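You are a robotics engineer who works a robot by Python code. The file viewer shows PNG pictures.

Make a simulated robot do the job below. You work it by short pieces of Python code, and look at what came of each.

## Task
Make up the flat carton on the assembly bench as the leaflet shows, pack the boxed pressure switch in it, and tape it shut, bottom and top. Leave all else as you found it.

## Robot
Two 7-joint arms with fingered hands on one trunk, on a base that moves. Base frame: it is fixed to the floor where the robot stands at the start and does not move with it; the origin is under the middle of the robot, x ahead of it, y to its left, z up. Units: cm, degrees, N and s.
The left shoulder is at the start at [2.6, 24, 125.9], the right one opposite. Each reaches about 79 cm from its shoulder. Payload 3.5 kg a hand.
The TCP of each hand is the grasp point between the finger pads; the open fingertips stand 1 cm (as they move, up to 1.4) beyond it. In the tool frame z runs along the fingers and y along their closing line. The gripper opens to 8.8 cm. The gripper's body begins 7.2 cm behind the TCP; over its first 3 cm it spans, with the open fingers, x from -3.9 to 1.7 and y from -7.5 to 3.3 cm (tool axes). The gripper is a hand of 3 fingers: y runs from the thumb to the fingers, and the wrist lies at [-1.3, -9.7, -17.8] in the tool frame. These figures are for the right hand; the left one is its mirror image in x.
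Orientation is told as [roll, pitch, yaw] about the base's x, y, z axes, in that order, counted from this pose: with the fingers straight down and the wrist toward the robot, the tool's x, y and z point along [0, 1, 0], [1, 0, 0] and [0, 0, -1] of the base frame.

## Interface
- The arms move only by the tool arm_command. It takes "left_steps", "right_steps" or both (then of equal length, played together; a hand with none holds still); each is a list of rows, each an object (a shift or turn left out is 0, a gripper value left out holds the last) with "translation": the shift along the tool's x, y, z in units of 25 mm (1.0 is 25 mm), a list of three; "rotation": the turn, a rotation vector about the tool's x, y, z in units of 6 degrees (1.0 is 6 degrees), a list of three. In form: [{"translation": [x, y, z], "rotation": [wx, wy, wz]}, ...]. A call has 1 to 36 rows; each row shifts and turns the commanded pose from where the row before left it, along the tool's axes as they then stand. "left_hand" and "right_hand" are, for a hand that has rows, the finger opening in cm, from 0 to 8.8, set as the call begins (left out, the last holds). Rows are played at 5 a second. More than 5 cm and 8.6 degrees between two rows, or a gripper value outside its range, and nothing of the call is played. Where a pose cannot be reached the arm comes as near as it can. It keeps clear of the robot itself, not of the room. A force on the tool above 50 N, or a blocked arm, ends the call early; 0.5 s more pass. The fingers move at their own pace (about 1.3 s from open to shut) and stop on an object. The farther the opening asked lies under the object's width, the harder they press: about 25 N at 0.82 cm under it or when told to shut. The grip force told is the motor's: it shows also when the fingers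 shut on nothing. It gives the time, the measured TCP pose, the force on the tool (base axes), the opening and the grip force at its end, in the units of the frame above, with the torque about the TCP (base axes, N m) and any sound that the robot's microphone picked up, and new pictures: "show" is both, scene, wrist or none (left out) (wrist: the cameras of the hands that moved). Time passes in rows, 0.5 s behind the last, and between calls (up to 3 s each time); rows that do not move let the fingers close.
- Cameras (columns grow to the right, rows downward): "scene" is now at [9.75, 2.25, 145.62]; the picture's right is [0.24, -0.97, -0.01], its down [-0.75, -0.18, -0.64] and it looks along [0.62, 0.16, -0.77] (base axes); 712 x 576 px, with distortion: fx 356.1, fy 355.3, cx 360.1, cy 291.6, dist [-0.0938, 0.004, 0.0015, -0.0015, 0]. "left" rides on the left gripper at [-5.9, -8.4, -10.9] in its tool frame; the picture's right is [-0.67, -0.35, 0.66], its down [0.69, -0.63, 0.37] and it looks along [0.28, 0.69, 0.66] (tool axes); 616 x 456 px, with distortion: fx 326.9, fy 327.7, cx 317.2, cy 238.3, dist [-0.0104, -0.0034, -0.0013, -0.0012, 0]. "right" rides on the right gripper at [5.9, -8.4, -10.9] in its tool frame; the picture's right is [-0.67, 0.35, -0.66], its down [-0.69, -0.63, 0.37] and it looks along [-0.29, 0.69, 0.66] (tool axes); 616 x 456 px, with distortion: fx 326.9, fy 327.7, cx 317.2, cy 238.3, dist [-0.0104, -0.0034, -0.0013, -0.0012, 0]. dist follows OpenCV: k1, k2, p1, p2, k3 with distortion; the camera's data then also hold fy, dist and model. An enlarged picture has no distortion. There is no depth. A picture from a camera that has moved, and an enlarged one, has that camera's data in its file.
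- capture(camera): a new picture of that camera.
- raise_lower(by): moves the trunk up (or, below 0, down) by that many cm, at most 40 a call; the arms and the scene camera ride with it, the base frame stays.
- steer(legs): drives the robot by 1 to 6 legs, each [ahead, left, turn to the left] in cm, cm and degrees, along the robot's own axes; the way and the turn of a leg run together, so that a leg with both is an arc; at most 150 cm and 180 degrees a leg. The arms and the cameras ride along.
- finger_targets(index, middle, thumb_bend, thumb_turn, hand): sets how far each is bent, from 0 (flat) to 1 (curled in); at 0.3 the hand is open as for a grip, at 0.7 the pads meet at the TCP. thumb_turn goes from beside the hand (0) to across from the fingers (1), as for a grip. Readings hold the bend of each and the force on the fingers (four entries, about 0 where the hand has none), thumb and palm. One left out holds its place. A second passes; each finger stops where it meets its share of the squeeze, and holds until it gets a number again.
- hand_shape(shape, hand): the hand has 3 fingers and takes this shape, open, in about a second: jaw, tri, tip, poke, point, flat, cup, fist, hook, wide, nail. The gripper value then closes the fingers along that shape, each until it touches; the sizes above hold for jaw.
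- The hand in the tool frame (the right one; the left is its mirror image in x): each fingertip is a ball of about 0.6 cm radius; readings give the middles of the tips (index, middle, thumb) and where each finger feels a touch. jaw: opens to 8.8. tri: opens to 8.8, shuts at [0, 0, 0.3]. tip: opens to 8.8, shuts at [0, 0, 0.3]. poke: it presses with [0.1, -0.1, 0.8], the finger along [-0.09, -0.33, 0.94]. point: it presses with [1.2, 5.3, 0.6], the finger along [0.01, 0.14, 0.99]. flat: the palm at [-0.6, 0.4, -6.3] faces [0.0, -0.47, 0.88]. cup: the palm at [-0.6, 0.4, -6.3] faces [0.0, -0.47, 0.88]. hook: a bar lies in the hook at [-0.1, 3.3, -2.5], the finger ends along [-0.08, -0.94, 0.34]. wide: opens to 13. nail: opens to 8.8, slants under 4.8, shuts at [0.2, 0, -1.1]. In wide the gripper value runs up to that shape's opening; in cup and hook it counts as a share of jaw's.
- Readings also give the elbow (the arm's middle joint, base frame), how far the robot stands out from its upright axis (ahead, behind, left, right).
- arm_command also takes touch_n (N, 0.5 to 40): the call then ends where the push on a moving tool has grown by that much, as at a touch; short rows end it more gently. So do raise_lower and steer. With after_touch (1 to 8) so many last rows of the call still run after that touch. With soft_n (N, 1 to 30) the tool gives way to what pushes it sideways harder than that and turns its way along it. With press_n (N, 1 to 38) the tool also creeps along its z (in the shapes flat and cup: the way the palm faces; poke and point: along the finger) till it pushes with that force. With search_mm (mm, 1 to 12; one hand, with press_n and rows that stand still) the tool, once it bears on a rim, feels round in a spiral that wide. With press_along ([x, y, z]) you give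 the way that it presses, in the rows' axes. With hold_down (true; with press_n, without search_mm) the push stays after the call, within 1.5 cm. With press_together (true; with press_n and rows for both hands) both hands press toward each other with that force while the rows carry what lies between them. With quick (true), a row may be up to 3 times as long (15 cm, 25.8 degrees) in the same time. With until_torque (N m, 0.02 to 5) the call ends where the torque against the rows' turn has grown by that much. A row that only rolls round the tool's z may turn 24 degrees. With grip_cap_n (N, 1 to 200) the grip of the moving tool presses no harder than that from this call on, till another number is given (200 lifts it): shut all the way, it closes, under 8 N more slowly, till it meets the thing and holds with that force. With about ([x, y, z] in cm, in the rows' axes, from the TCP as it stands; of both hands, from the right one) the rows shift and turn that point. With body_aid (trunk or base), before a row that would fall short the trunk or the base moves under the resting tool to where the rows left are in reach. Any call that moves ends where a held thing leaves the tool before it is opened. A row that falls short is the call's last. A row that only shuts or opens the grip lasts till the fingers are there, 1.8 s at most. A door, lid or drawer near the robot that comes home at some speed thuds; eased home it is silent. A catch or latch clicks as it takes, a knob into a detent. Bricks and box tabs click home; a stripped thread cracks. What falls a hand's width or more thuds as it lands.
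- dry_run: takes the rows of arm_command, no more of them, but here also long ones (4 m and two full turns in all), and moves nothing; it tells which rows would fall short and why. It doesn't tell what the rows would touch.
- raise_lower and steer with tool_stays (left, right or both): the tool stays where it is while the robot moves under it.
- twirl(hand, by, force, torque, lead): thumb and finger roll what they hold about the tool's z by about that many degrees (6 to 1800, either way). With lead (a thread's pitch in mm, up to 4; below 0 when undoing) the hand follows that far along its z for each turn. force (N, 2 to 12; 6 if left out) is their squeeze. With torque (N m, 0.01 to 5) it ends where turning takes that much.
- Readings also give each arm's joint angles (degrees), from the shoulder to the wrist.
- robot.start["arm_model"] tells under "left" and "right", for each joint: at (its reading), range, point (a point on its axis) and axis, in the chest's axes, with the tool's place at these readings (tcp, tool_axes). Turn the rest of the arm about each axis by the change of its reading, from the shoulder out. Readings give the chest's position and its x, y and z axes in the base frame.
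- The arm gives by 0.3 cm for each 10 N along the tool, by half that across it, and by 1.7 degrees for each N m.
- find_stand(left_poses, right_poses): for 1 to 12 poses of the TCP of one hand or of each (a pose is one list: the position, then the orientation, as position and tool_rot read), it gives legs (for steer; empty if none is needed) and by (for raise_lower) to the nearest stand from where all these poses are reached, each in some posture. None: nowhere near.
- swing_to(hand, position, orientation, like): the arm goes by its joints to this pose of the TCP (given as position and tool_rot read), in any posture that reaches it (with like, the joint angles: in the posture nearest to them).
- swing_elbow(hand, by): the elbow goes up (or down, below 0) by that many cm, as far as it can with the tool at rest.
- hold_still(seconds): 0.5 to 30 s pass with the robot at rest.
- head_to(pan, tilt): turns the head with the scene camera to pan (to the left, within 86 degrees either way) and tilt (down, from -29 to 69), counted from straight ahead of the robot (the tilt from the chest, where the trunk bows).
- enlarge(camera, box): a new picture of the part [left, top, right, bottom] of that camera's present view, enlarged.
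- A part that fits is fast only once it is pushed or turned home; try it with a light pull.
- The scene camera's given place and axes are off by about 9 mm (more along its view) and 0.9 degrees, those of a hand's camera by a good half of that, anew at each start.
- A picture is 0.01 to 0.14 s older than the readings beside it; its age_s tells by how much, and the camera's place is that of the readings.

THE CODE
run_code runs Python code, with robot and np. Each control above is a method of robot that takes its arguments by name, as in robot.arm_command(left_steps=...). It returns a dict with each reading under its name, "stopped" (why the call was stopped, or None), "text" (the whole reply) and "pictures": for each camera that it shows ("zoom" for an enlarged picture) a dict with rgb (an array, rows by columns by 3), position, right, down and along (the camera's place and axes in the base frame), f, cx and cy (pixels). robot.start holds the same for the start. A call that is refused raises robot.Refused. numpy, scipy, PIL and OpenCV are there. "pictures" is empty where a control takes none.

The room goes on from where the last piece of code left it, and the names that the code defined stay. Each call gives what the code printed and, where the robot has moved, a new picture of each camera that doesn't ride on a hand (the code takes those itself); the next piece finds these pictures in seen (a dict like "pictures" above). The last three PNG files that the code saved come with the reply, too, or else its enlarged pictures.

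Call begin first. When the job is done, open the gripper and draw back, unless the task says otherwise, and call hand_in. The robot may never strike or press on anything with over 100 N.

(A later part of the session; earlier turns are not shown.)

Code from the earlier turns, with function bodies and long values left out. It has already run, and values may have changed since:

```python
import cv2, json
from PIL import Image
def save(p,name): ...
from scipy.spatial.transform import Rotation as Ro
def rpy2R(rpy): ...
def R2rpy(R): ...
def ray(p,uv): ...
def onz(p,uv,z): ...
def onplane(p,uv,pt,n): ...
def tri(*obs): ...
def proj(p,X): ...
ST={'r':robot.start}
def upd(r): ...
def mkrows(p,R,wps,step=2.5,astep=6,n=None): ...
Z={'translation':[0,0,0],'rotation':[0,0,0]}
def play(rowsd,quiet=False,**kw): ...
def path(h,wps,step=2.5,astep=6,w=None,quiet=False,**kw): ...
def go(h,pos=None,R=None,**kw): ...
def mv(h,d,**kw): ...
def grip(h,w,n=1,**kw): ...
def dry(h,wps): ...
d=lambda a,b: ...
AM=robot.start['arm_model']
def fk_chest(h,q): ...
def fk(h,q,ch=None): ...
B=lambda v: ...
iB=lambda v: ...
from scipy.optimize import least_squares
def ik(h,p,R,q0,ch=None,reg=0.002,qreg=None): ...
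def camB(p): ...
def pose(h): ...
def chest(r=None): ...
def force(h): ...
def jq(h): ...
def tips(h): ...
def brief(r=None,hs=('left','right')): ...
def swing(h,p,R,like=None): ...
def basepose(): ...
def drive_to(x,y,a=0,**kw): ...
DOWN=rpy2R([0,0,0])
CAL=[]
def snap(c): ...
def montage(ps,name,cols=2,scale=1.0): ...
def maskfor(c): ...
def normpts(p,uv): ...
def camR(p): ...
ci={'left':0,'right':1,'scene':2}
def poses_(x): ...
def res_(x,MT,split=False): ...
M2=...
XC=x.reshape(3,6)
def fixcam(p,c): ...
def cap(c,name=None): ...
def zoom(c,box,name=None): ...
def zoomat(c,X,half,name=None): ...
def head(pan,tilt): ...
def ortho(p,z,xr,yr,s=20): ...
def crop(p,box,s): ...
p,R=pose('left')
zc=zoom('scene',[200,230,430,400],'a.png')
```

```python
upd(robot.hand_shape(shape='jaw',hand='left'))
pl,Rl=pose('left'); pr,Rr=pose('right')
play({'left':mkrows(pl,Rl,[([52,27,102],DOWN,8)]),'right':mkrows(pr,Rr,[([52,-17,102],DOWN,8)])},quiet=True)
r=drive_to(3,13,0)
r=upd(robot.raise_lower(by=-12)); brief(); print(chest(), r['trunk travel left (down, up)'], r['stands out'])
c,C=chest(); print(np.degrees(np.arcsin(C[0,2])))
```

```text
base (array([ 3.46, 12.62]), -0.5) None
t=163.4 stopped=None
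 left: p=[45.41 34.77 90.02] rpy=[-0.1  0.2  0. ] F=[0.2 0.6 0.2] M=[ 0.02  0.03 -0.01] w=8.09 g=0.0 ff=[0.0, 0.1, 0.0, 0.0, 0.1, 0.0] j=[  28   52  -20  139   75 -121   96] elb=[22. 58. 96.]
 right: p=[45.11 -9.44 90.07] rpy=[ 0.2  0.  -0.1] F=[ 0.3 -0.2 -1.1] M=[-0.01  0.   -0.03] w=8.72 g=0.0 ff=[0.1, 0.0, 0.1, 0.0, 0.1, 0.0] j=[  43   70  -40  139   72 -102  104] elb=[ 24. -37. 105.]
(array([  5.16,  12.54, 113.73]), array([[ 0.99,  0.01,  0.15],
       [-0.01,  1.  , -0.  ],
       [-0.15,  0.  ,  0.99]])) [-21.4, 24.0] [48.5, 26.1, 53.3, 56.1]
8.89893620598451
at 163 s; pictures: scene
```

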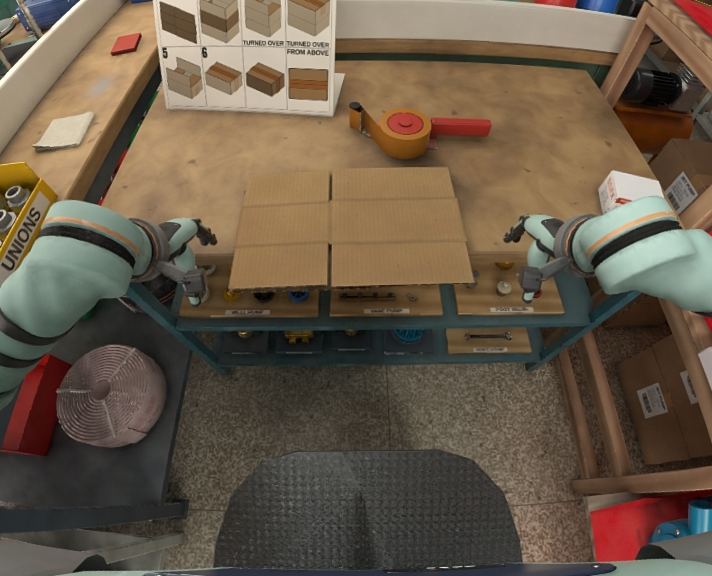

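```python
def RR(z,y):
    z=np.array(z,float); z/=np.linalg.norm(z); y=np.array(y,float); y-=z*(y@z); y/=np.linalg.norm(y); return np.c_[np.cross(y,z),y,z]
def rot(ax,deg): ax=np.array(ax,float); return Ro.from_rotvec(ax/np.linalg.norm(ax)*np.radians(deg)).as_matrix()
def chest_at(z,bx=None,by=None,yaw=0):
    b,_=basepose(); bx=b[0] if bx is None else bx; by=b[1] if by is None else by
    pit=np.interp(z,[92,100,113.7,126,138],[25,18,8.9,2.4,0]); dx=np.interp(z,[92,100,113.7,126,138],[9,6,1.7,-1.5,-2.7])
    Rz=rot([0,0,1],yaw)
    return np.array([bx,by,z])+Rz@[dx,0,0], Rz@rot([0,1,0],pit)
rng=np.random.default_rng(0)
def margin(h,q):
    rg=np.array(AM[h]['range']); return float(np.min(np.minimum(q-rg[:,0],rg[:,1]-q)))
def iks(h,p,R,ch=None,n=10,show=True):
    out=[]
    for k in range(n):
        q0=np.array([30,30,-10,90,0,0,0.])+np.r_[rng.normal(0,15,4),rng.uniform(-140,140,3)]
        q,e=ik(h,p,R,q0,ch,qreg=np.r_[40,35,-10,80,0,0,0])
        if e<0.3 and not any(np.abs(q-o).max()<10 for o in out): out.append(q)
    if show:
        for q in out: print('  ',h,q.round(0),'m',round(margin(h,q)),'elb',fk(h,q,ch)[2][3].round(0))
        if not out: print('  ',h,'none')
    return out
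FWD=RR([1,0,0],[0,0,1])
for zc_ in (113.7,102):
    ch=chest_at(zc_); print('chest',zc_)
    for n,h,p,R in [('palm down','right',[50,8,81],FWD),('raised','right',[50,16,97],FWD),('palm up','right',[50,8,81],RR([1,0,0],[0,0,-1])),('palm down L','left',[50,22,80.3],FWD)]:
        print(n); iks(h,p,R,ch,n=8)
```

```text
chest 113.7
palm down
   right [  3. -12. -19.  71. -12.  72. -46.] m 11 elb [ 9. -4. 84.]
raised
   right [ -1. -23. -30.  96.  -2.  43. -55.] m 0 elb [ 7.  2. 86.]
   right [ 27.   6. -57.  97. -87. -77. 117.] m 29 elb [ 20. -11.  85.]
   right [ 12.  -6. -43.  97.  34.  56. -88.] m 17 elb [13. -6. 84.]
palm up
   right [  33.   21.  -61.  111.   13. -104.  -75.] m 33 elb [ 24. -18.  87.]
   right [  0. -14. -31. 110. 121.  70.   7.] m 9 elb [ 7. -3. 84.]
palm down L
   left [  2.  -7. -16.  74. -11.  71. -40.] m 16 elb [ 8. 32. 83.]
   left [ 20.  19. -58.  75. -88. -96. 160.] m 12 elb [17. 43. 85.]
chest 102
palm down
   right [ -3. -14. -25. 106.  -9.  45. -41.] m 9 elb [ 5. -3. 73.]
   right [ 24.  20. -56. 107. -90. -80. 125.] m 37 elb [ 19. -19.  72.]
raised
   right [ 32.  -0. -51. 119. -82. -62.  84.] m 23 elb [22. -8. 72.]
   right [  8. -23. -41. 117.  36.  26. -93.] m 0 elb [10.  2. 74.]
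palm up
   right [  7. -23. -36. 129. 107.  94. -17.] m 0 elb [10.  2. 74.]
   right [  35.    8.  -47.  131.   21. -132.  -86.] m 13 elb [ 25. -12.  73.]
   right [ 15. -14. -38. 130. 105. 105. -13.] m 9 elb [13. -2. 72.]
palm down L
   left [ -4.  -9. -20. 109.  -7.  43. -35.] m 14 elb [ 5. 31. 72.]
at 163 s; pictures: none, as the robot has not moved
```

```python
PU=RR([1,0,0],[0,0,-1]); TDL=RR([1,0,0],[0,-1,0]); TDR=RR([1,0,0],[0,1,0])
ax=np.array([1,0,-1.])
mid=rot(ax,90)@DOWN; print(mid.T, R2rpy(mid))
def simpath(h,wps,ch=None,q=None,show=True,qreg=None):
    p,R=pose(h) if q is None else fk(h,q,ch)[:2]; q=jq(h) if q is None else np.array(q,float)
    for w in wps:
        p1=np.array(w[0],float);R1=w[1]; rv=Ro.from_matrix(R.T@R1).as_rotvec()
        k=max(1,int(np.ceil(max(np.linalg.norm(p1-p)/5,np.degrees(np.linalg.norm(rv))/15)))); em=0
        for i in range(1,k+1):
            q,e=ik(h,p+(p1-p)*i/k,R@Ro.from_rotvec(rv*i/k).as_matrix(),q,ch,qreg=0.8*q+0.2*np.r_[35,35,-10,80,q[4:]*0.8]); em=max(em,e)
        p,R=p1,R1
        if show: print('  ',p1,q.round(0),'err',round(em,2),'m',round(margin(h,q)),'elb',fk(h,q,ch)[2][3].round(0))
    return q
wps=[([44,32,92],mid),([42,24,86],PU),([50,22,83],PU),([50,26,90],rot([1,0,0],-45)@PU),([50,34.5,92],TDL)]
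print((rot([1,0,0],-90)@PU).T)
simpath('left',wps); r=dry('left',wps)
```

```text
[[ 0.71  0.    0.71]
 [ 0.5  -0.71 -0.5 ]
 [ 0.5   0.71 -0.5 ]] [ 54.74  30.   -54.74]
[[ 0. -0.  1.]
 [ 0. -1. -0.]
 [ 1.  0.  0.]]
   [44. 32. 92.] [  43.   44.  -46.  144.   77. -153.   46.] err 0.0 m 0 elb [29. 53. 96.]
   [42. 24. 86.] [  49.   42.  -85.  139.   38. -133.  -35.] err 0.0 m 5 elb [30. 51. 96.]
   [50. 22. 83.] [  50.   39.  -77.  121.   30. -110.  -52.] err 0.0 m 23 elb [31. 49. 96.]
   [50. 26. 90.] [ 28.  55. -48. 136.  15. -63. -53.] err 0.0 m 8 elb [21. 58. 96.]
   [50.  34.5 92. ] [ -2.  54. -17. 127.   4.  -2. -47.] err 0.0 m 17 elb [ 8. 60. 95.]
21 every row is in reach
left fingertips at the last pose, as now bent (base frame): [[43.3, 38.9, 91.5], [43.5, 38.9, 92.9], [41.2, 48.6, 91.9]]
at 166 s; pictures: scene
```

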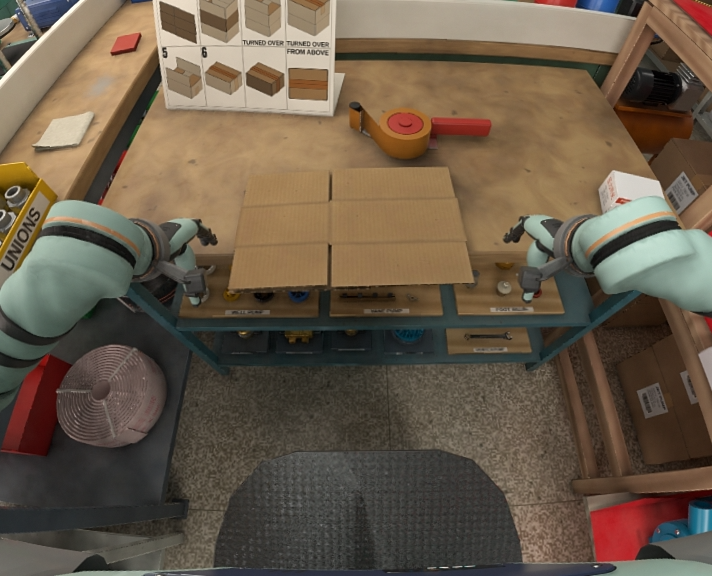

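```python
r=path('left',[([48,32,93],mid),([46,24,90],PU),([44.5,22,84],PU)],w=5); print(tips('left'))
La=cap('left','a.png'); zl=zoomat('left',[47.5,20,81],110,'b.png')
```

```text
t=174.8 stopped=None
 left: p=[44.45 22.05 84.01] rpy=[ 93.1  89.7 -86.9] F=[0.2 0.4 0.5] M=[-0.01 -0.01  0.  ] w=4.98 g=0.1 ff=[0.0, 0.0, 0.0, 0.1, 0.0, 0.0] j=[  63   38  -96  130   44 -128  -24] elb=[ 35.  47. 100.]
[[44.8  22.59 81.04]
 [44.67 21.18 80.98]
 [44.8  22.07 87.14]]
at 175 s; pictures: scene, a.png, b.png
```

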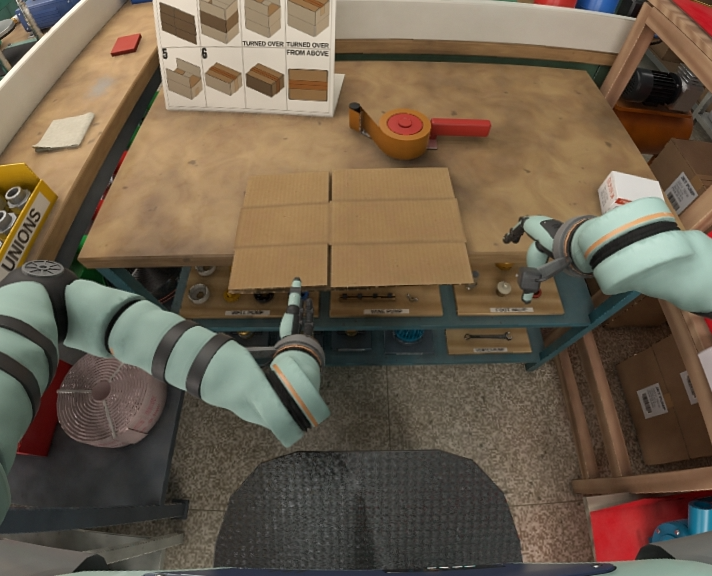

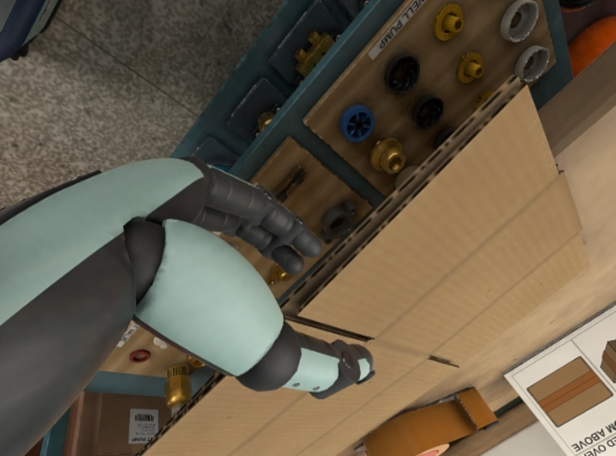

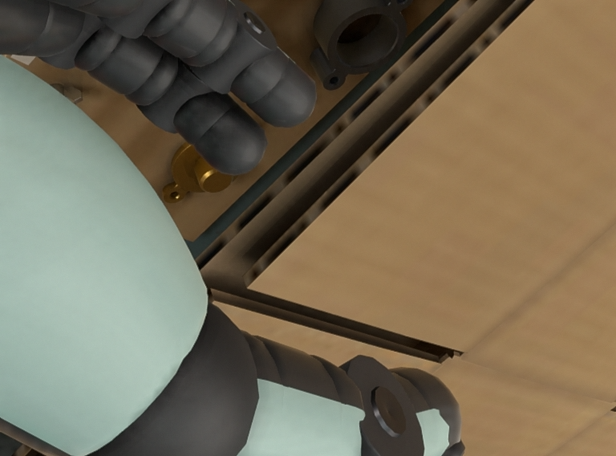

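```python
zs=zoomat('scene',[47.5,18,81],45,'a.png')
print(proj(zl,tips('left')), proj(zs,tips('left')))
print(proj(zs,[[47.7,18,81.4],[47.2,18,80.3]]))
print('top corner on X=47.7',onplane(zl,(247,288),[47.7,0,0],[1,0,0]), onplane(zl,(245,276),[47.7,0,0],[1,0,0]))
print('bottom edge on X=47.3',onplane(zl,(345,126),[47.3,0,0],[1,0,0]),onplane(zl,(337,120),[47.3,0,0],[1,0,0]))
```

```text
[[308.79  98.61]
 [251.47 145.13]
 [435.12 417.9 ]] [[124.47 405.11]
 [194.03 410.88]
 [101.61 252.38]]
[[353.03 268.99]
 [356.69 315.96]]
top corner on X=47.7 [47.7  17.87 80.95] [47.7  17.93 80.67]
bottom edge on X=47.3 [47.3  21.9  79.86] [47.3  21.8  79.58]
at 175 s; pictures: a.png
```

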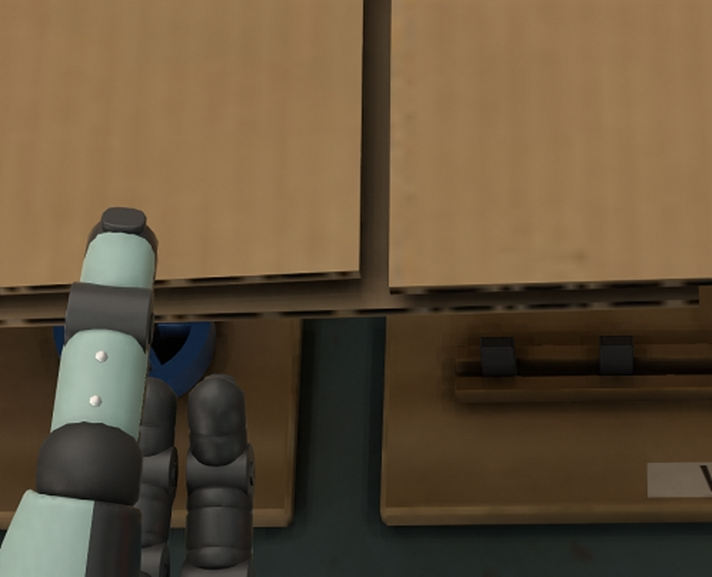

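```python
print('corner',tri((zs,(360,272)),(zl,(247,288))))
print('long flap corner',tri((zs,(390,287)),(zl,(208,303))))
print('middle',tri((zs,(217,403)),(zl,(233,143))),'index',tri((zs,(148,405)),(zl,(283,94))), tips('left'))
o,v=ray(zs,(250,317)); 
for z_ in (80,80.2,80.4): print(onz(zs,(250,316),z_), proj(zl,onz(zs,(250,316),z_)))
im=np.array(zl['rgb'],np.uint8).copy()
for z_,c in ((80.0,(255,0,0)),(80.3,(0,255,0)),(80.6,(0,0,255))):
    u=proj(zl,[onz(zs,(250,316),z_),onz(zs,(20,324),z_)]); 
    for a in u: cv2.circle(im,tuple(int(t) for t in a),3,c,-1)
Image.fromarray(im).save('a.png')
```

```text
corner (array([47.82, 17.86, 80.93]), [0.07, 0.07])
long flap corner (array([47.33, 17.18, 80.99]), [0.15, 0.15])
middle (array([45.01, 20.74, 80.41]), [0.13, 0.13]) index (array([45.01, 22.16, 80.4 ]), [0.12, 0.12]) [[44.8  22.59 81.04]
 [44.67 21.18 80.98]
 [44.8  22.07 87.14]]
[47.41 20.28 80.  ] [[298.45 181.65]]
[47.3  20.25 80.2 ] [[297.21 187.69]]
[47.18 20.22 80.4 ] [[295.94 193.86]]
at 175 s; pictures: a.png
```

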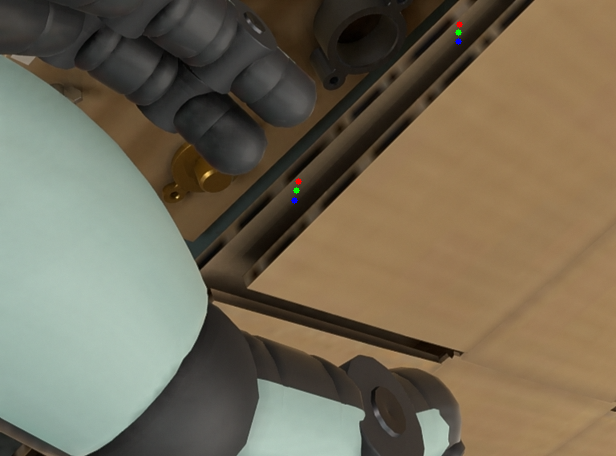

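```python
FT=[]  # (uncorrected picture, cam, uv, 3D point)
def unfix(p):
    k=XC[ci[p['cam']]]; R2=camR(p); R=R2@Ro.from_rotvec(np.radians(k[3:])).as_matrix().T
    q=dict(p); q['position']=p['position']-R@k[:3]; q['right'],q['down'],q['along']=R.T; q['fixed']=False; return q
T=tips('left')
FT+=[(unfix(zl),(283,94),T[0]),(unfix(zl),(233,143),T[1]),(unfix(zs),(148,405),T[0]),(unfix(zs),(217,403),T[1])]
r=go('right',[48,-10,92],rpy2R([0,0,70]),w=5); upd(robot.hold_still(seconds=1)); T=tips('right')
zr=zoomat('right',T[0],60,'a.png'); zs2=zoomat('scene',T.mean(0),45,'b.png')
print(proj(zr,T),proj(zs2,T)); TR=T
```

```text
t=178.2 stopped=None
 right: p=[48.19 -9.93 92.07] rpy=[ 0.  -0.1 69.9] F=[-0.   0.9  0. ] M=[-0.02  0.    0.02] w=4.97 g=0.1 ff=[0.0, 0.0, 0.1, 0.1, 0.0, 0.0] j=[ 45  73 -33 114 117 -73  -8] elb=[ 24. -38. 108.]
[[306.2  228.39]
 [395.12 316.61]
 [ 92.18 796.12]] [[227.41 292.46]
 [240.87 236.13]
 [568.47 364.25]]
at 179 s; pictures: scene, a.png, b.png
```

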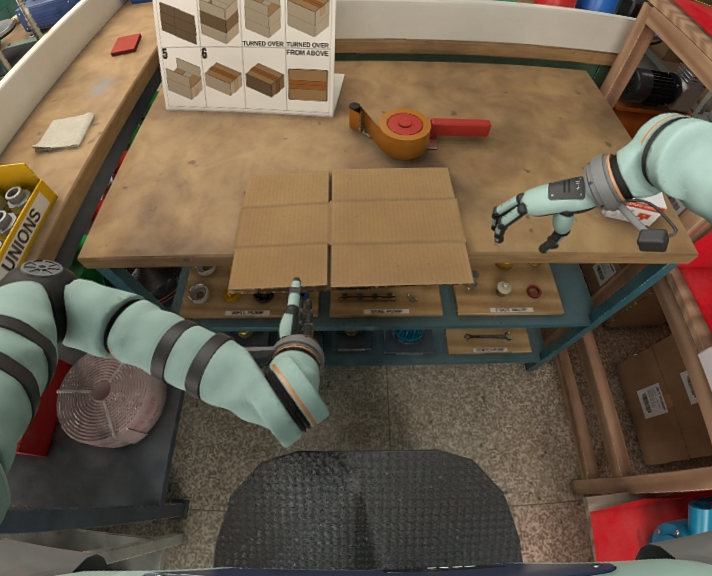

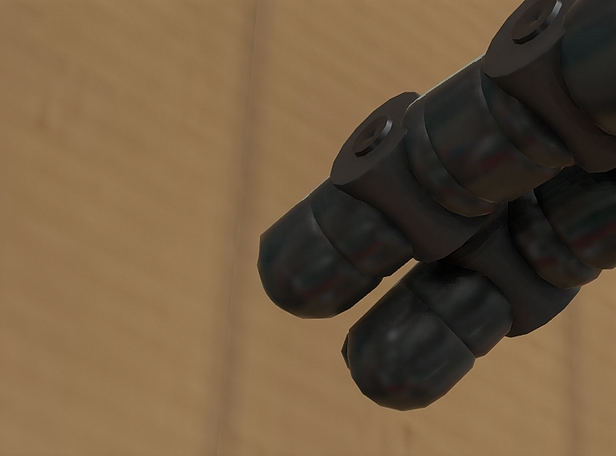

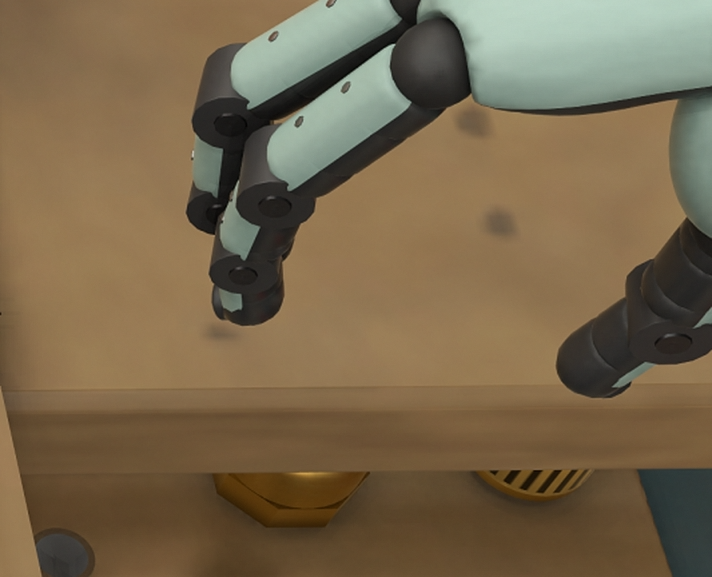

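```python
FT+=[(unfix(zr),(314,262),TR[0]),(unfix(zr),(404,353),TR[1]),(unfix(zs2),(248,294),TR[0]),(unfix(zs2),(592,362),TR[2])]
M3=[(i,j,a[:40],b[:40]) for i,j,a,b in [(i,j,a[pm],b[pm]) for i,j,a,b in M2 for pm in [rng.permutation(len(a))]]]
nV=len(CAL); CR=[camR(p) for p in CAL]
def resall(x,wa=1):
    Q=[]
    for n,p in enumerate(CAL):
        k=ci[p['cam']]*6; e=x[18+6*n:24+6*n]; R=CR[n]
        Q.append((p['position']+R@(x[k:k+3]+e[:3]),R@Ro.from_rotvec(np.radians(x[k+3:k+6]+e[3:])).as_matrix()))
    out=[]
    for i,j,a,b in M3:
        va=a@Q[i][1].T; vb=b@Q[j][1].T; t=Q[j][0]-Q[i][0]; t=t/np.linalg.norm(t); na=np.cross(t,va); nb=np.cross(t,vb)
        out.append(330*(na*vb).sum(1)/np.sqrt((na**2).sum(1)+(nb**2).sum(1))/0.5)
    an=[]
    for p,uv,X in FT:
        k=ci[p['cam']]*6; R=camR(p); o=p['position']+R@x[k:k+3]; R2=R@Ro.from_rotvec(np.radians(x[k+3:k+6])).as_matrix(); c=R2.T@(X-o)
        an+=[(c[0]-c[2]*(uv[0]-p['cx'])/p['f'])/0.05*wa,(c[1]-c[2]*(uv[1]-p['cy'])/p['f'])/0.05*wa]
    return np.r_[np.concatenate(out),x[:18]/0.6,x[18:]/0.1,an]
for wa in (0,1):
    s=least_squares(resall,np.r_[XC.ravel(),np.zeros(6*nV)],args=(wa,),max_nfev=8)
    print(wa,s.cost,s.x[:18].reshape(3,6),'\n view noise',s.x[18:].reshape(-1,6).std(0),'anch',resall(s.x,1)[-16:]*0.05)
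```

```text
0 643.2666572802333 [[ 0.16  0.15  0.47 -0.   -0.29 -0.62]
 [-0.73 -0.19  0.05  0.34  0.36 -0.07]
 [-0.57 -0.28  0.36 -0.07  0.18  0.32]] 
 view noise [0.03 0.05 0.07 0.06 0.04 0.03] anch [ 0.39  0.    0.25 -0.04 -0.52 -0.06 -0.51  0.1  -0.01 -0.35 -0.01 -0.38
 -0.3  -0.1  -0.31 -0.02]
1 689.3797122920633 [[ 0.36  0.16  0.31 -0.02 -0.26 -0.76]
 [-0.78 -0.51 -0.08  0.32  0.32 -0.21]
 [-0.93 -0.27  0.24 -0.05  0.14  0.2 ]] 
 view noise [0.1  0.08 0.08 0.07 0.07 0.03] anch [ 0.18 -0.02  0.05 -0.07 -0.11 -0.09 -0.1   0.07  0.04 -0.05  0.03 -0.08
  0.06 -0.05  0.03  0.04]
at 179 s; pictures: none, as the robot has not moved
```

```python
XC=s.x[:18].reshape(3,6).copy()
def shape(h,s_):
    return upd(robot.hand_shape(shape=s_,hand=h))
shape('right','flat'); print(ST['r']['right_fingertips'])
def tipgo(h,X,R,k=1,**kw):
    t=np.array(ST['r'][h+'_fingertips'][k]); return go(h,np.array(X)-R@t,R,**kw)
Rr=rpy2R([0,0,60])
tipgo('right',[62,13,85],Rr)
r=mv('right',[0,0,-3.6],step=0.3,touch_n=2.5); print(tips('right'))
r=play({'right':[Z]*6},press_n=4,press_along=[0,0,1],hold_down=True)
```

```text
[[0.93, 7.72, -1.82], [-0.82, 8.71, -1.38], [4.06, 4.43, -3.8]]
t=182.4 stopped=None
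 right: p=[56.85  5.9  83.56] rpy=[-0.1  0.2 60.4] F=[-0.7 -0.6  0.5] M=[-0.05 -0.02 -0.01] w=8.06 g=0.1 ff=[0.0, 0.0, 0.0, 0.0, 0.0, 0.0] j=[ 59  40 -50  92  86 -69  11] elb=[ 34. -24. 100.]
t=185.6 stopped=stopped in row 12 (right hand): the force on the tool changed by as much as was asked; the commanded pose now lies on the row's line, as far along as the tool got
 right: p=[56.84  5.83 80.16] rpy=[-0.2  0.  60.4] F=[ 0.6 -0.1  1.4] M=[ 0.13 -0.11 -0.02] w=8.06 g=0.1 ff=[0.1, 1.5, 0.1, 0.1, 0.0, 0.0] j=[ 56  38 -51  89  83 -65   7] elb=[ 33. -24.  99.]
  > stopped in row 12 (right hand): the force on the tool changed by as much as was asked; the commanded pose now lies on the row's line, as far along as the tool got
[[59.97 13.38 82.18]
 [62.07 13.19 81.87]
 [56.23 11.59 84.16]]
t=187.0 stopped=None
 right: p=[56.67  5.9  79.95] rpy=[-0.2 -0.4 60.4] F=[ 1.3 -0.4  3.5] M=[ 0.28 -0.16 -0.07] w=8.06 g=0.1 ff=[0.1, 3.6, 0.0, 0.0, 0.0, 0.1] j=[ 55  38 -51  89  82 -64   7] elb=[ 33. -24.  99.]
at 187 s; pictures: scene
```

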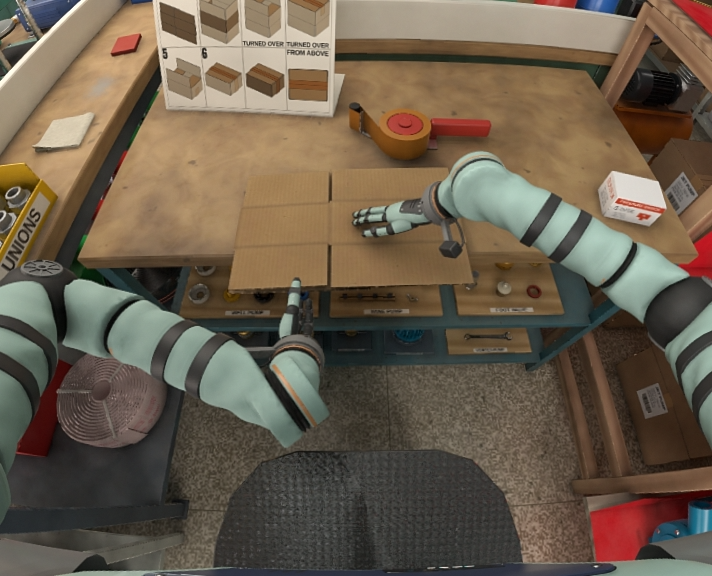

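```python
go('left',[45.8,22,83.7],PU,step=0.5); print(tips('left'))
zoomat('left',[47.5,21,81],90,'a.png')
r=go('left',[48.6,22,83.7],PU,step=0.25,touch_n=4); print(tips('left'))
zoomat('left',[47.5,21,81],130,'b.png')
```

```text
t=188.1 stopped=None
 left: p=[45.64 21.9  83.51] rpy=[  75.8   89.8 -104.1] F=[ 0.5 -0.1  0.3] M=[ 0.    0.02 -0.01] w=4.98 g=0.1 ff=[0.0, 0.0, 0.1, 0.1, 0.0, 0.0] j=[  65   38  -96  129   43 -124  -25] elb=[ 35.  47. 101.]
[[45.99 22.44 80.54]
 [45.86 21.03 80.48]
 [46.   21.91 86.64]]
t=190.4 stopped=stopped in row 9 (left hand): the force on the tool changed by as much as was asked; the commanded pose now lies on the row's line, as far along as the tool got
 left: p=[47.27 22.04 83.66] rpy=[-62.4  89.7 117.5] F=[-0.3  1.1  1. ] M=[ 0.04  0.03 -0.06] w=4.98 g=0.0 ff=[0.3, 1.7, 0.1, 0.0, 0.1, 0.1] j=[  67   39  -96  127   43 -120  -28] elb=[ 36.  47. 102.]
  > stopped in row 9 (left hand): the force on the tool changed by as much as was asked; the commanded pose now lies on the row's line, as far along as the tool got
[[47.58 22.59 80.56]
 [47.53 21.15 80.71]
 [47.63 22.02 86.79]]
at 190 s; pictures: scene, a.png, b.png
```

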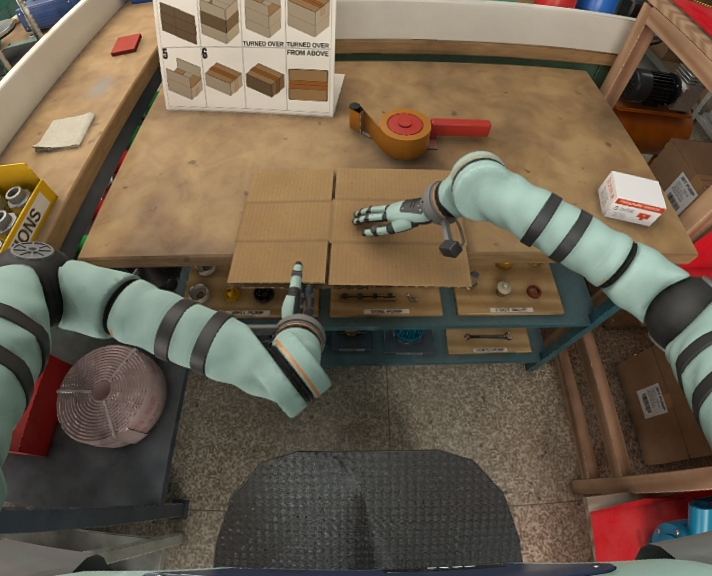

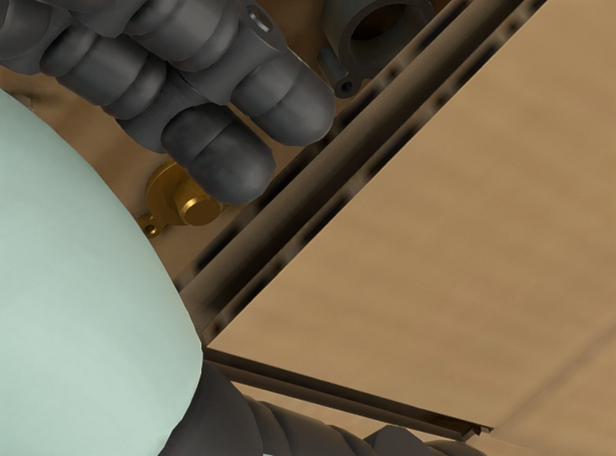

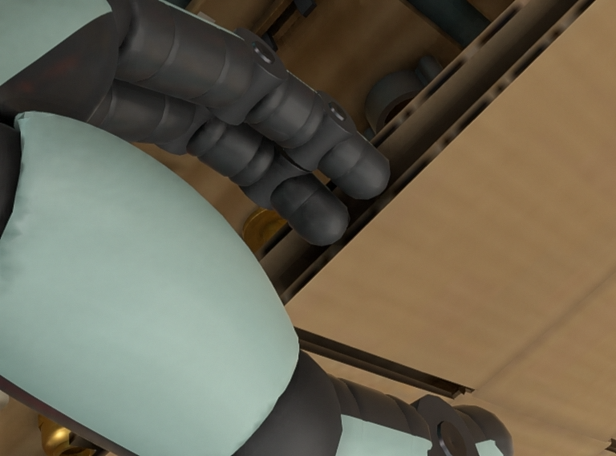

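```python
upd(robot.hold_still(seconds=1.5)); brief()
zl=zoomat('left',[47.8,22,80.7],52,'a.png'); zs=zoomat('scene',[47.5,20,81],45,'b.png')
print(proj(zl,tips('left')))
```

```text
t=191.9 stopped=None
 left: p=[47.23 22.02 83.66] rpy=[-50.2  89.7 129.8] F=[-1.1 -0.1  1.5] M=[-0.03  0.06 -0.04] w=5.0 g=0.0 ff=[0.0, 2.8, 0.0, 0.0, 0.0, 0.0] j=[  67   39  -96  127   42 -120  -28] elb=[ 36.  47. 102.]
 right: p=[56.81  6.   80.  ] rpy=[ 0.  -0.5 59.8] F=[ 2.  -1.1  4.4] M=[ 0.34 -0.2  -0.16] w=8.06 g=0.0 ff=[0.0, 4.1, 0.0, 0.1, 0.0, 0.0] j=[ 55  38 -50  89  82 -64   7] elb=[ 33. -24.  98.]
[[330.   153.96]
 [217.88 266.31]
 [575.36 839.76]]
at 192 s; pictures: scene, a.png, b.png
```

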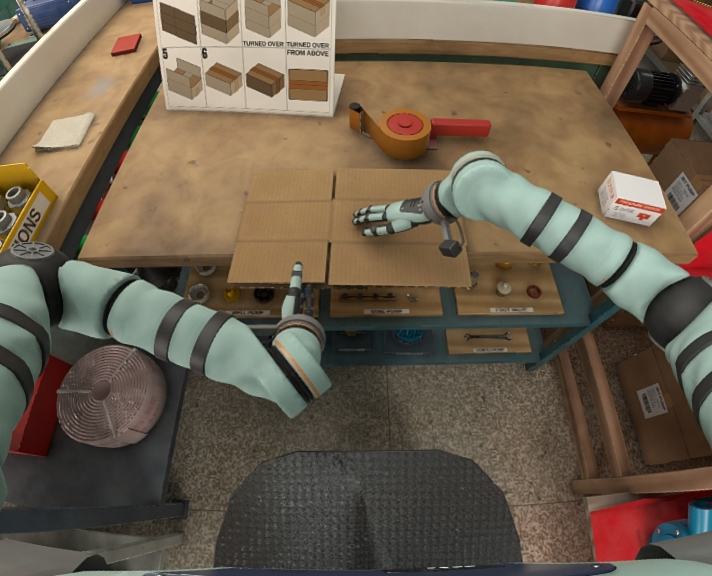

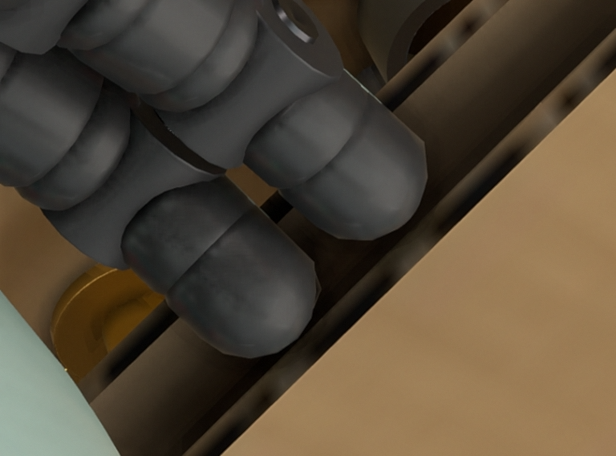

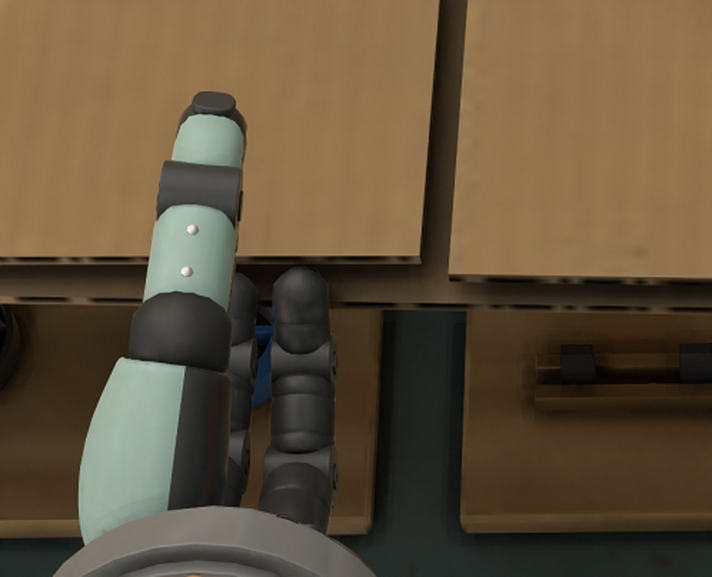

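```python
r=play({'right':[Z]*6},press_n=8,press_along=[0,0,1],hold_down=True)
r=go('left',[48.4,22,83.75],PU,step=0.2,touch_n=5); print(tips('left'))
zl=zoomat('left',[47.8,22,80.7],100,'a.png'); zs=zoomat('scene',[47.5,20,81],60,'b.png')
```

```text
t=193.4 stopped=None
 right: p=[56.73  6.   79.73] rpy=[ 0.  -1.  59.8] F=[ 0.1 -2.6  6.9] M=[ 0.55 -0.38 -0.18] w=8.06 g=0.0 ff=[0.0, 7.0, 0.1, 0.0, 0.0, 0.0] j=[ 55  38 -50  88  82 -64   6] elb=[ 33. -24.  98.]
t=194.8 stopped=stopped in row 5 (left hand): the force on the tool changed by as much as was asked; the commanded pose now lies on the row's line, as far along as the tool got
 left: p=[47.71 22.02 83.96] rpy=[-52.7  89.6 127.4] F=[-2.1  1.1  0.9] M=[ 0.05  0.07 -0.02] w=5.01 g=0.1 ff=[0.0, 3.0, 0.1, 0.0, 0.0, 0.0] j=[  68   39  -96  126   43 -119  -28] elb=[ 36.  48. 102.]
  > stopped in row 5 (left hand): the force on the tool changed by as much as was asked; the commanded pose now lies on the row's line, as far along as the tool got
[[47.96 22.68 80.87]
 [47.99 21.06 80.89]
 [48.07 22.   87.09]]
at 195 s; pictures: scene, a.png, b.png
```

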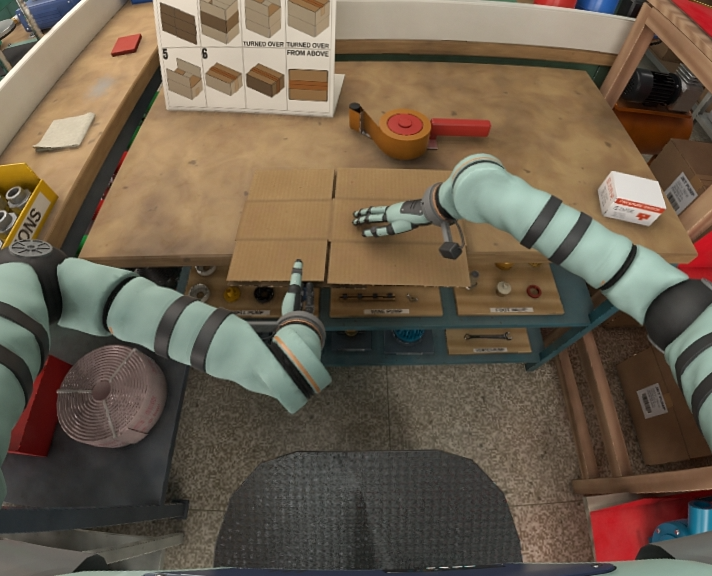

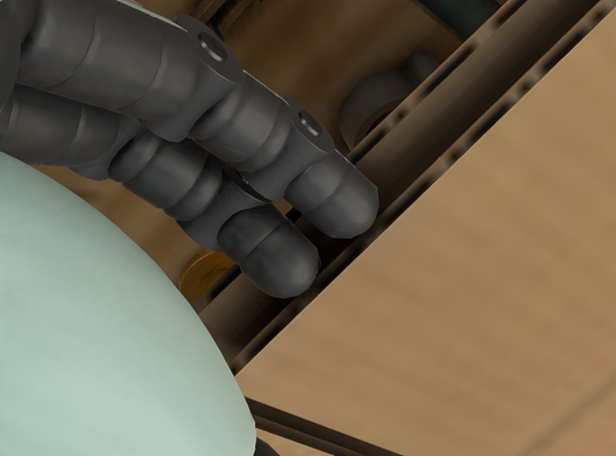

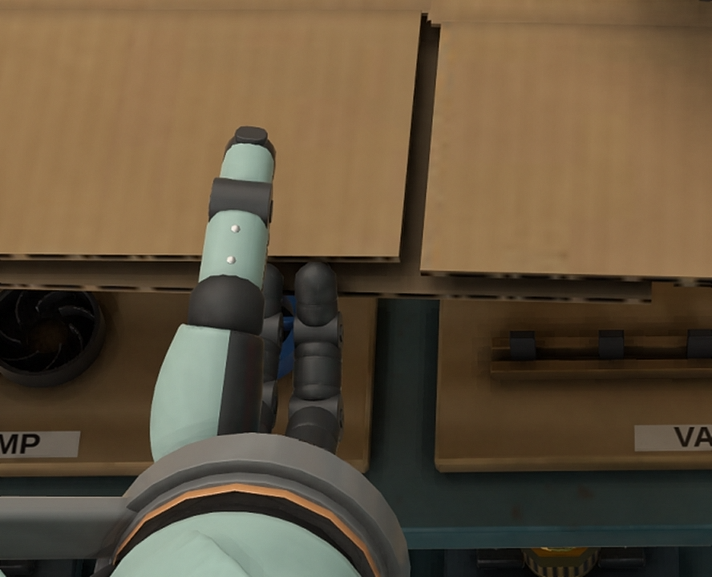

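```python
r=mv('left',[0.25,0,1.0],step=0.2); print(tips('left'))
zl=zoomat('left',[48.3,22,81.5],100,'a.png'); zs=zoomat('scene',[47.5,20,81],60,'b.png')
```

```text
t=196.5 stopped=None
 left: p=[47.68 22.08 84.83] rpy=[  47.8   89.8 -132.3] F=[-2.1  0.1 -1.6] M=[ 0.02  0.11 -0.02] w=5.04 g=0.0 ff=[0.2, 2.3, 0.0, 0.1, 0.1, 0.0] j=[  68   40  -95  128   44 -120  -28] elb=[ 36.  48. 102.]
[[47.99 22.56 81.72]
 [48.01 21.21 81.63]
 [48.04 22.09 87.96]]
at 196 s; pictures: scene, a.png, b.png
```

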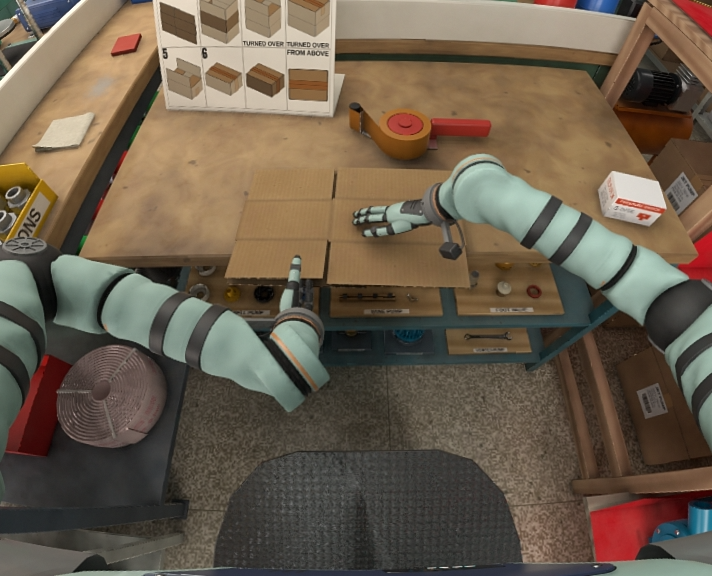

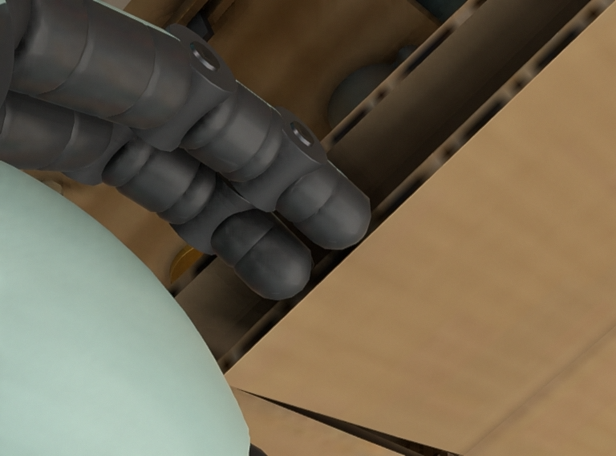

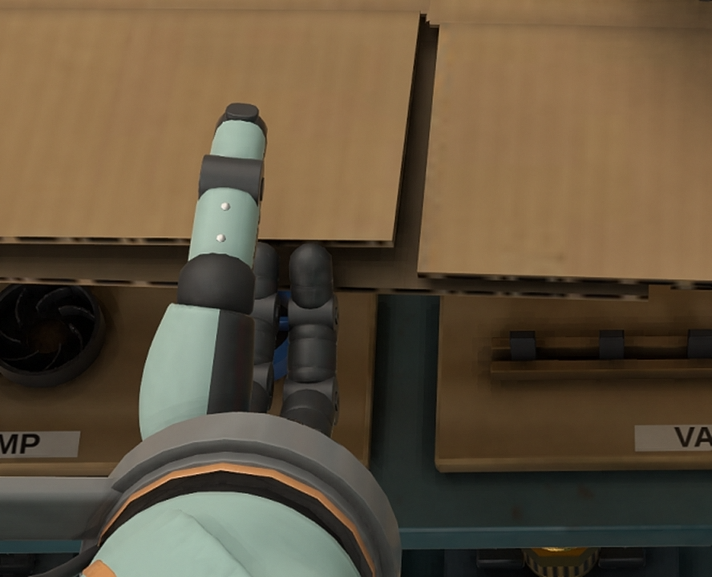

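```python
r=mv('left',[0.7,0,2.0],step=0.25); print(tips('left'))
upd(robot.hold_still(seconds=2)); brief(hs=('left',))
zs=zoomat('scene',[49,20,81],70,'a.png')
p,_=pose('left')
r=go('left',[p[0]-0.6,22,84.0],PU,step=0.25); print(tips('left'))
upd(robot.hold_still(seconds=1.5)); brief(hs=('left',))
zl=zoomat('left',[48.3,22,81.5],100,'b.png'); zs=zoomat('scene',[49,20,81],70,'c.png')
```

```text
t=198.8 stopped=None
 left: p=[48.49 22.09 86.82] rpy=[-30.6  89.9 149.3] F=[-3.7  3.2 -1. ] M=[0.07 0.18 0.  ] w=5.08 g=0.1 ff=[0.9, 4.1, 0.1, 0.1, 0.0, 0.0] j=[  70   41  -92  129   47 -120  -30] elb=[ 37.  48. 103.]
[[48.84 22.55 83.69]
 [48.92 21.19 83.72]
 [48.84 22.08 89.95]]
t=200.8 stopped=None
 left: p=[48.46 22.09 86.75] rpy=[133.1  89.9 -47.1] F=[-3.   0.9 -2.2] M=[0.11 0.12 0.01] w=5.03 g=0.0 ff=[0.2, 3.3, 0.0, 0.0, 0.1, 0.1] j=[  70   41  -92  129   47 -120  -30] elb=[ 37.  48. 103.]
t=203.7 stopped=None
 left: p=[48.1  21.84 84.17] rpy=[141.3  89.9 -38.7] F=[-1.6 -1.1  1.1] M=[ 0.    0.01 -0.01] w=4.9 g=0.1 ff=[0.0, 1.6, 0.1, 0.0, 0.1, 0.0] j=[  68   39  -95  126   42 -118  -29] elb=[ 36.  47. 102.]
[[48.4  22.31 81.03]
 [48.38 20.95 81.2 ]
 [48.45 21.84 87.3 ]]
t=205.2 stopped=None
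 left: p=[48.07 21.86 84.19] rpy=[127.7  89.9 -52.4] F=[-1.8  0.4  2.9] M=[-0.03  0.03  0.04] w=4.98 g=0.1 ff=[0.1, 2.8, 0.0, 0.1, 0.1, 0.0] j=[  68   39  -95  126   42 -118  -29] elb=[ 36.  48. 102.]
at 205 s; pictures: scene, a.png, b.png, c.png
```

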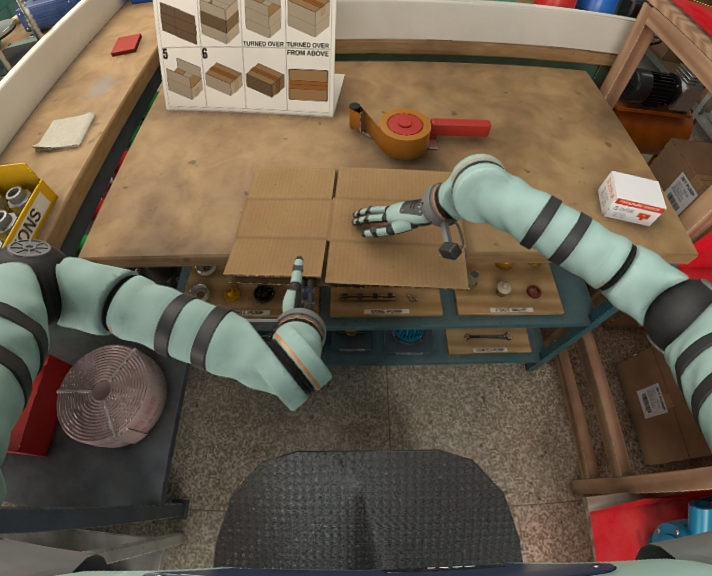

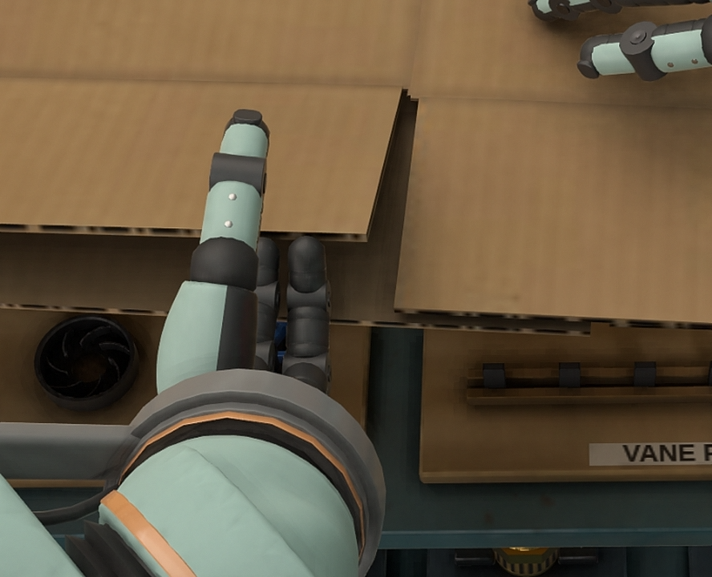

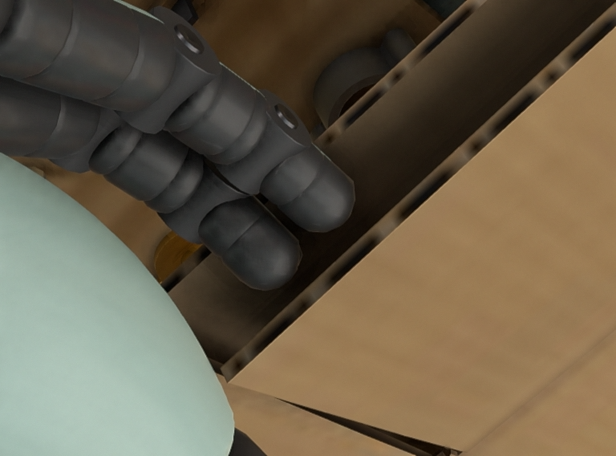

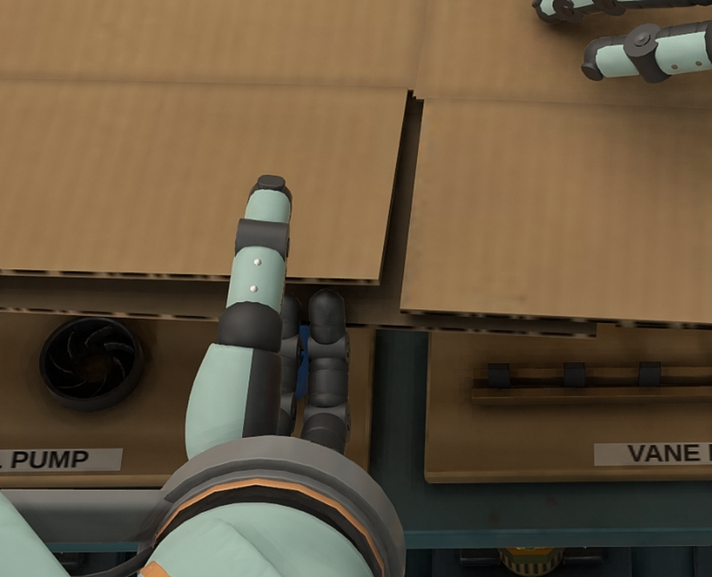

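```python
Rp=rot([0,0,1],-3)@rot([0,1,0],13)@PU
tipgo('left',[48.3,21.3,81.15],Rp,step=0.5,astep=3); print(tips('left'))
r=tipgo('left',[50.6,21.3,81.05],Rp,step=0.25,touch_n=5); print(tips('left'))
zl=zoomat('left',[49,22,81.5],130,'b.png'); zs=zoomat('scene',[49,20,81],70,'c.png')
```

```text
t=206.7 stopped=None
 left: p=[48.59 22.2  84.2 ] rpy=[ -0.3  77.  176.7] F=[-0.5 -0.8  0.9] M=[-0.03  0.01 -0.01] w=5.01 g=0.2 ff=[0.0, 0.7, 0.0, 0.1, 0.0, 0.0] j=[  74   44  -93  127   54 -104  -40] elb=[ 37.  49. 106.]
[[48.2  22.69 81.07]
 [48.17 21.36 81.01]
 [49.63 22.14 87.17]]
t=208.2 stopped=stopped in row 5 (left hand): the force on the tool changed by as much as was asked; the commanded pose now lies on the row's line, as far along as the tool got
 left: p=[49.31 22.16 84.2 ] rpy=[ -0.3  77.  176.7] F=[-1.1 -1.4  2.2] M=[-0.05  0.04  0.01] w=5.0 g=0.0 ff=[0.2, 2.4, 0.1, 0.1, 0.1, 0.0] j=[  75   45  -92  126   54 -102  -42] elb=[ 37.  49. 107.]
  > stopped in row 5 (left hand): the force on the tool changed by as much as was asked; the commanded pose now lies on the row's line, as far along as the tool got
[[48.92 22.66 81.07]
 [48.84 21.32 81.24]
 [50.35 22.11 87.17]]
at 208 s; pictures: scene, b.png, c.png
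```

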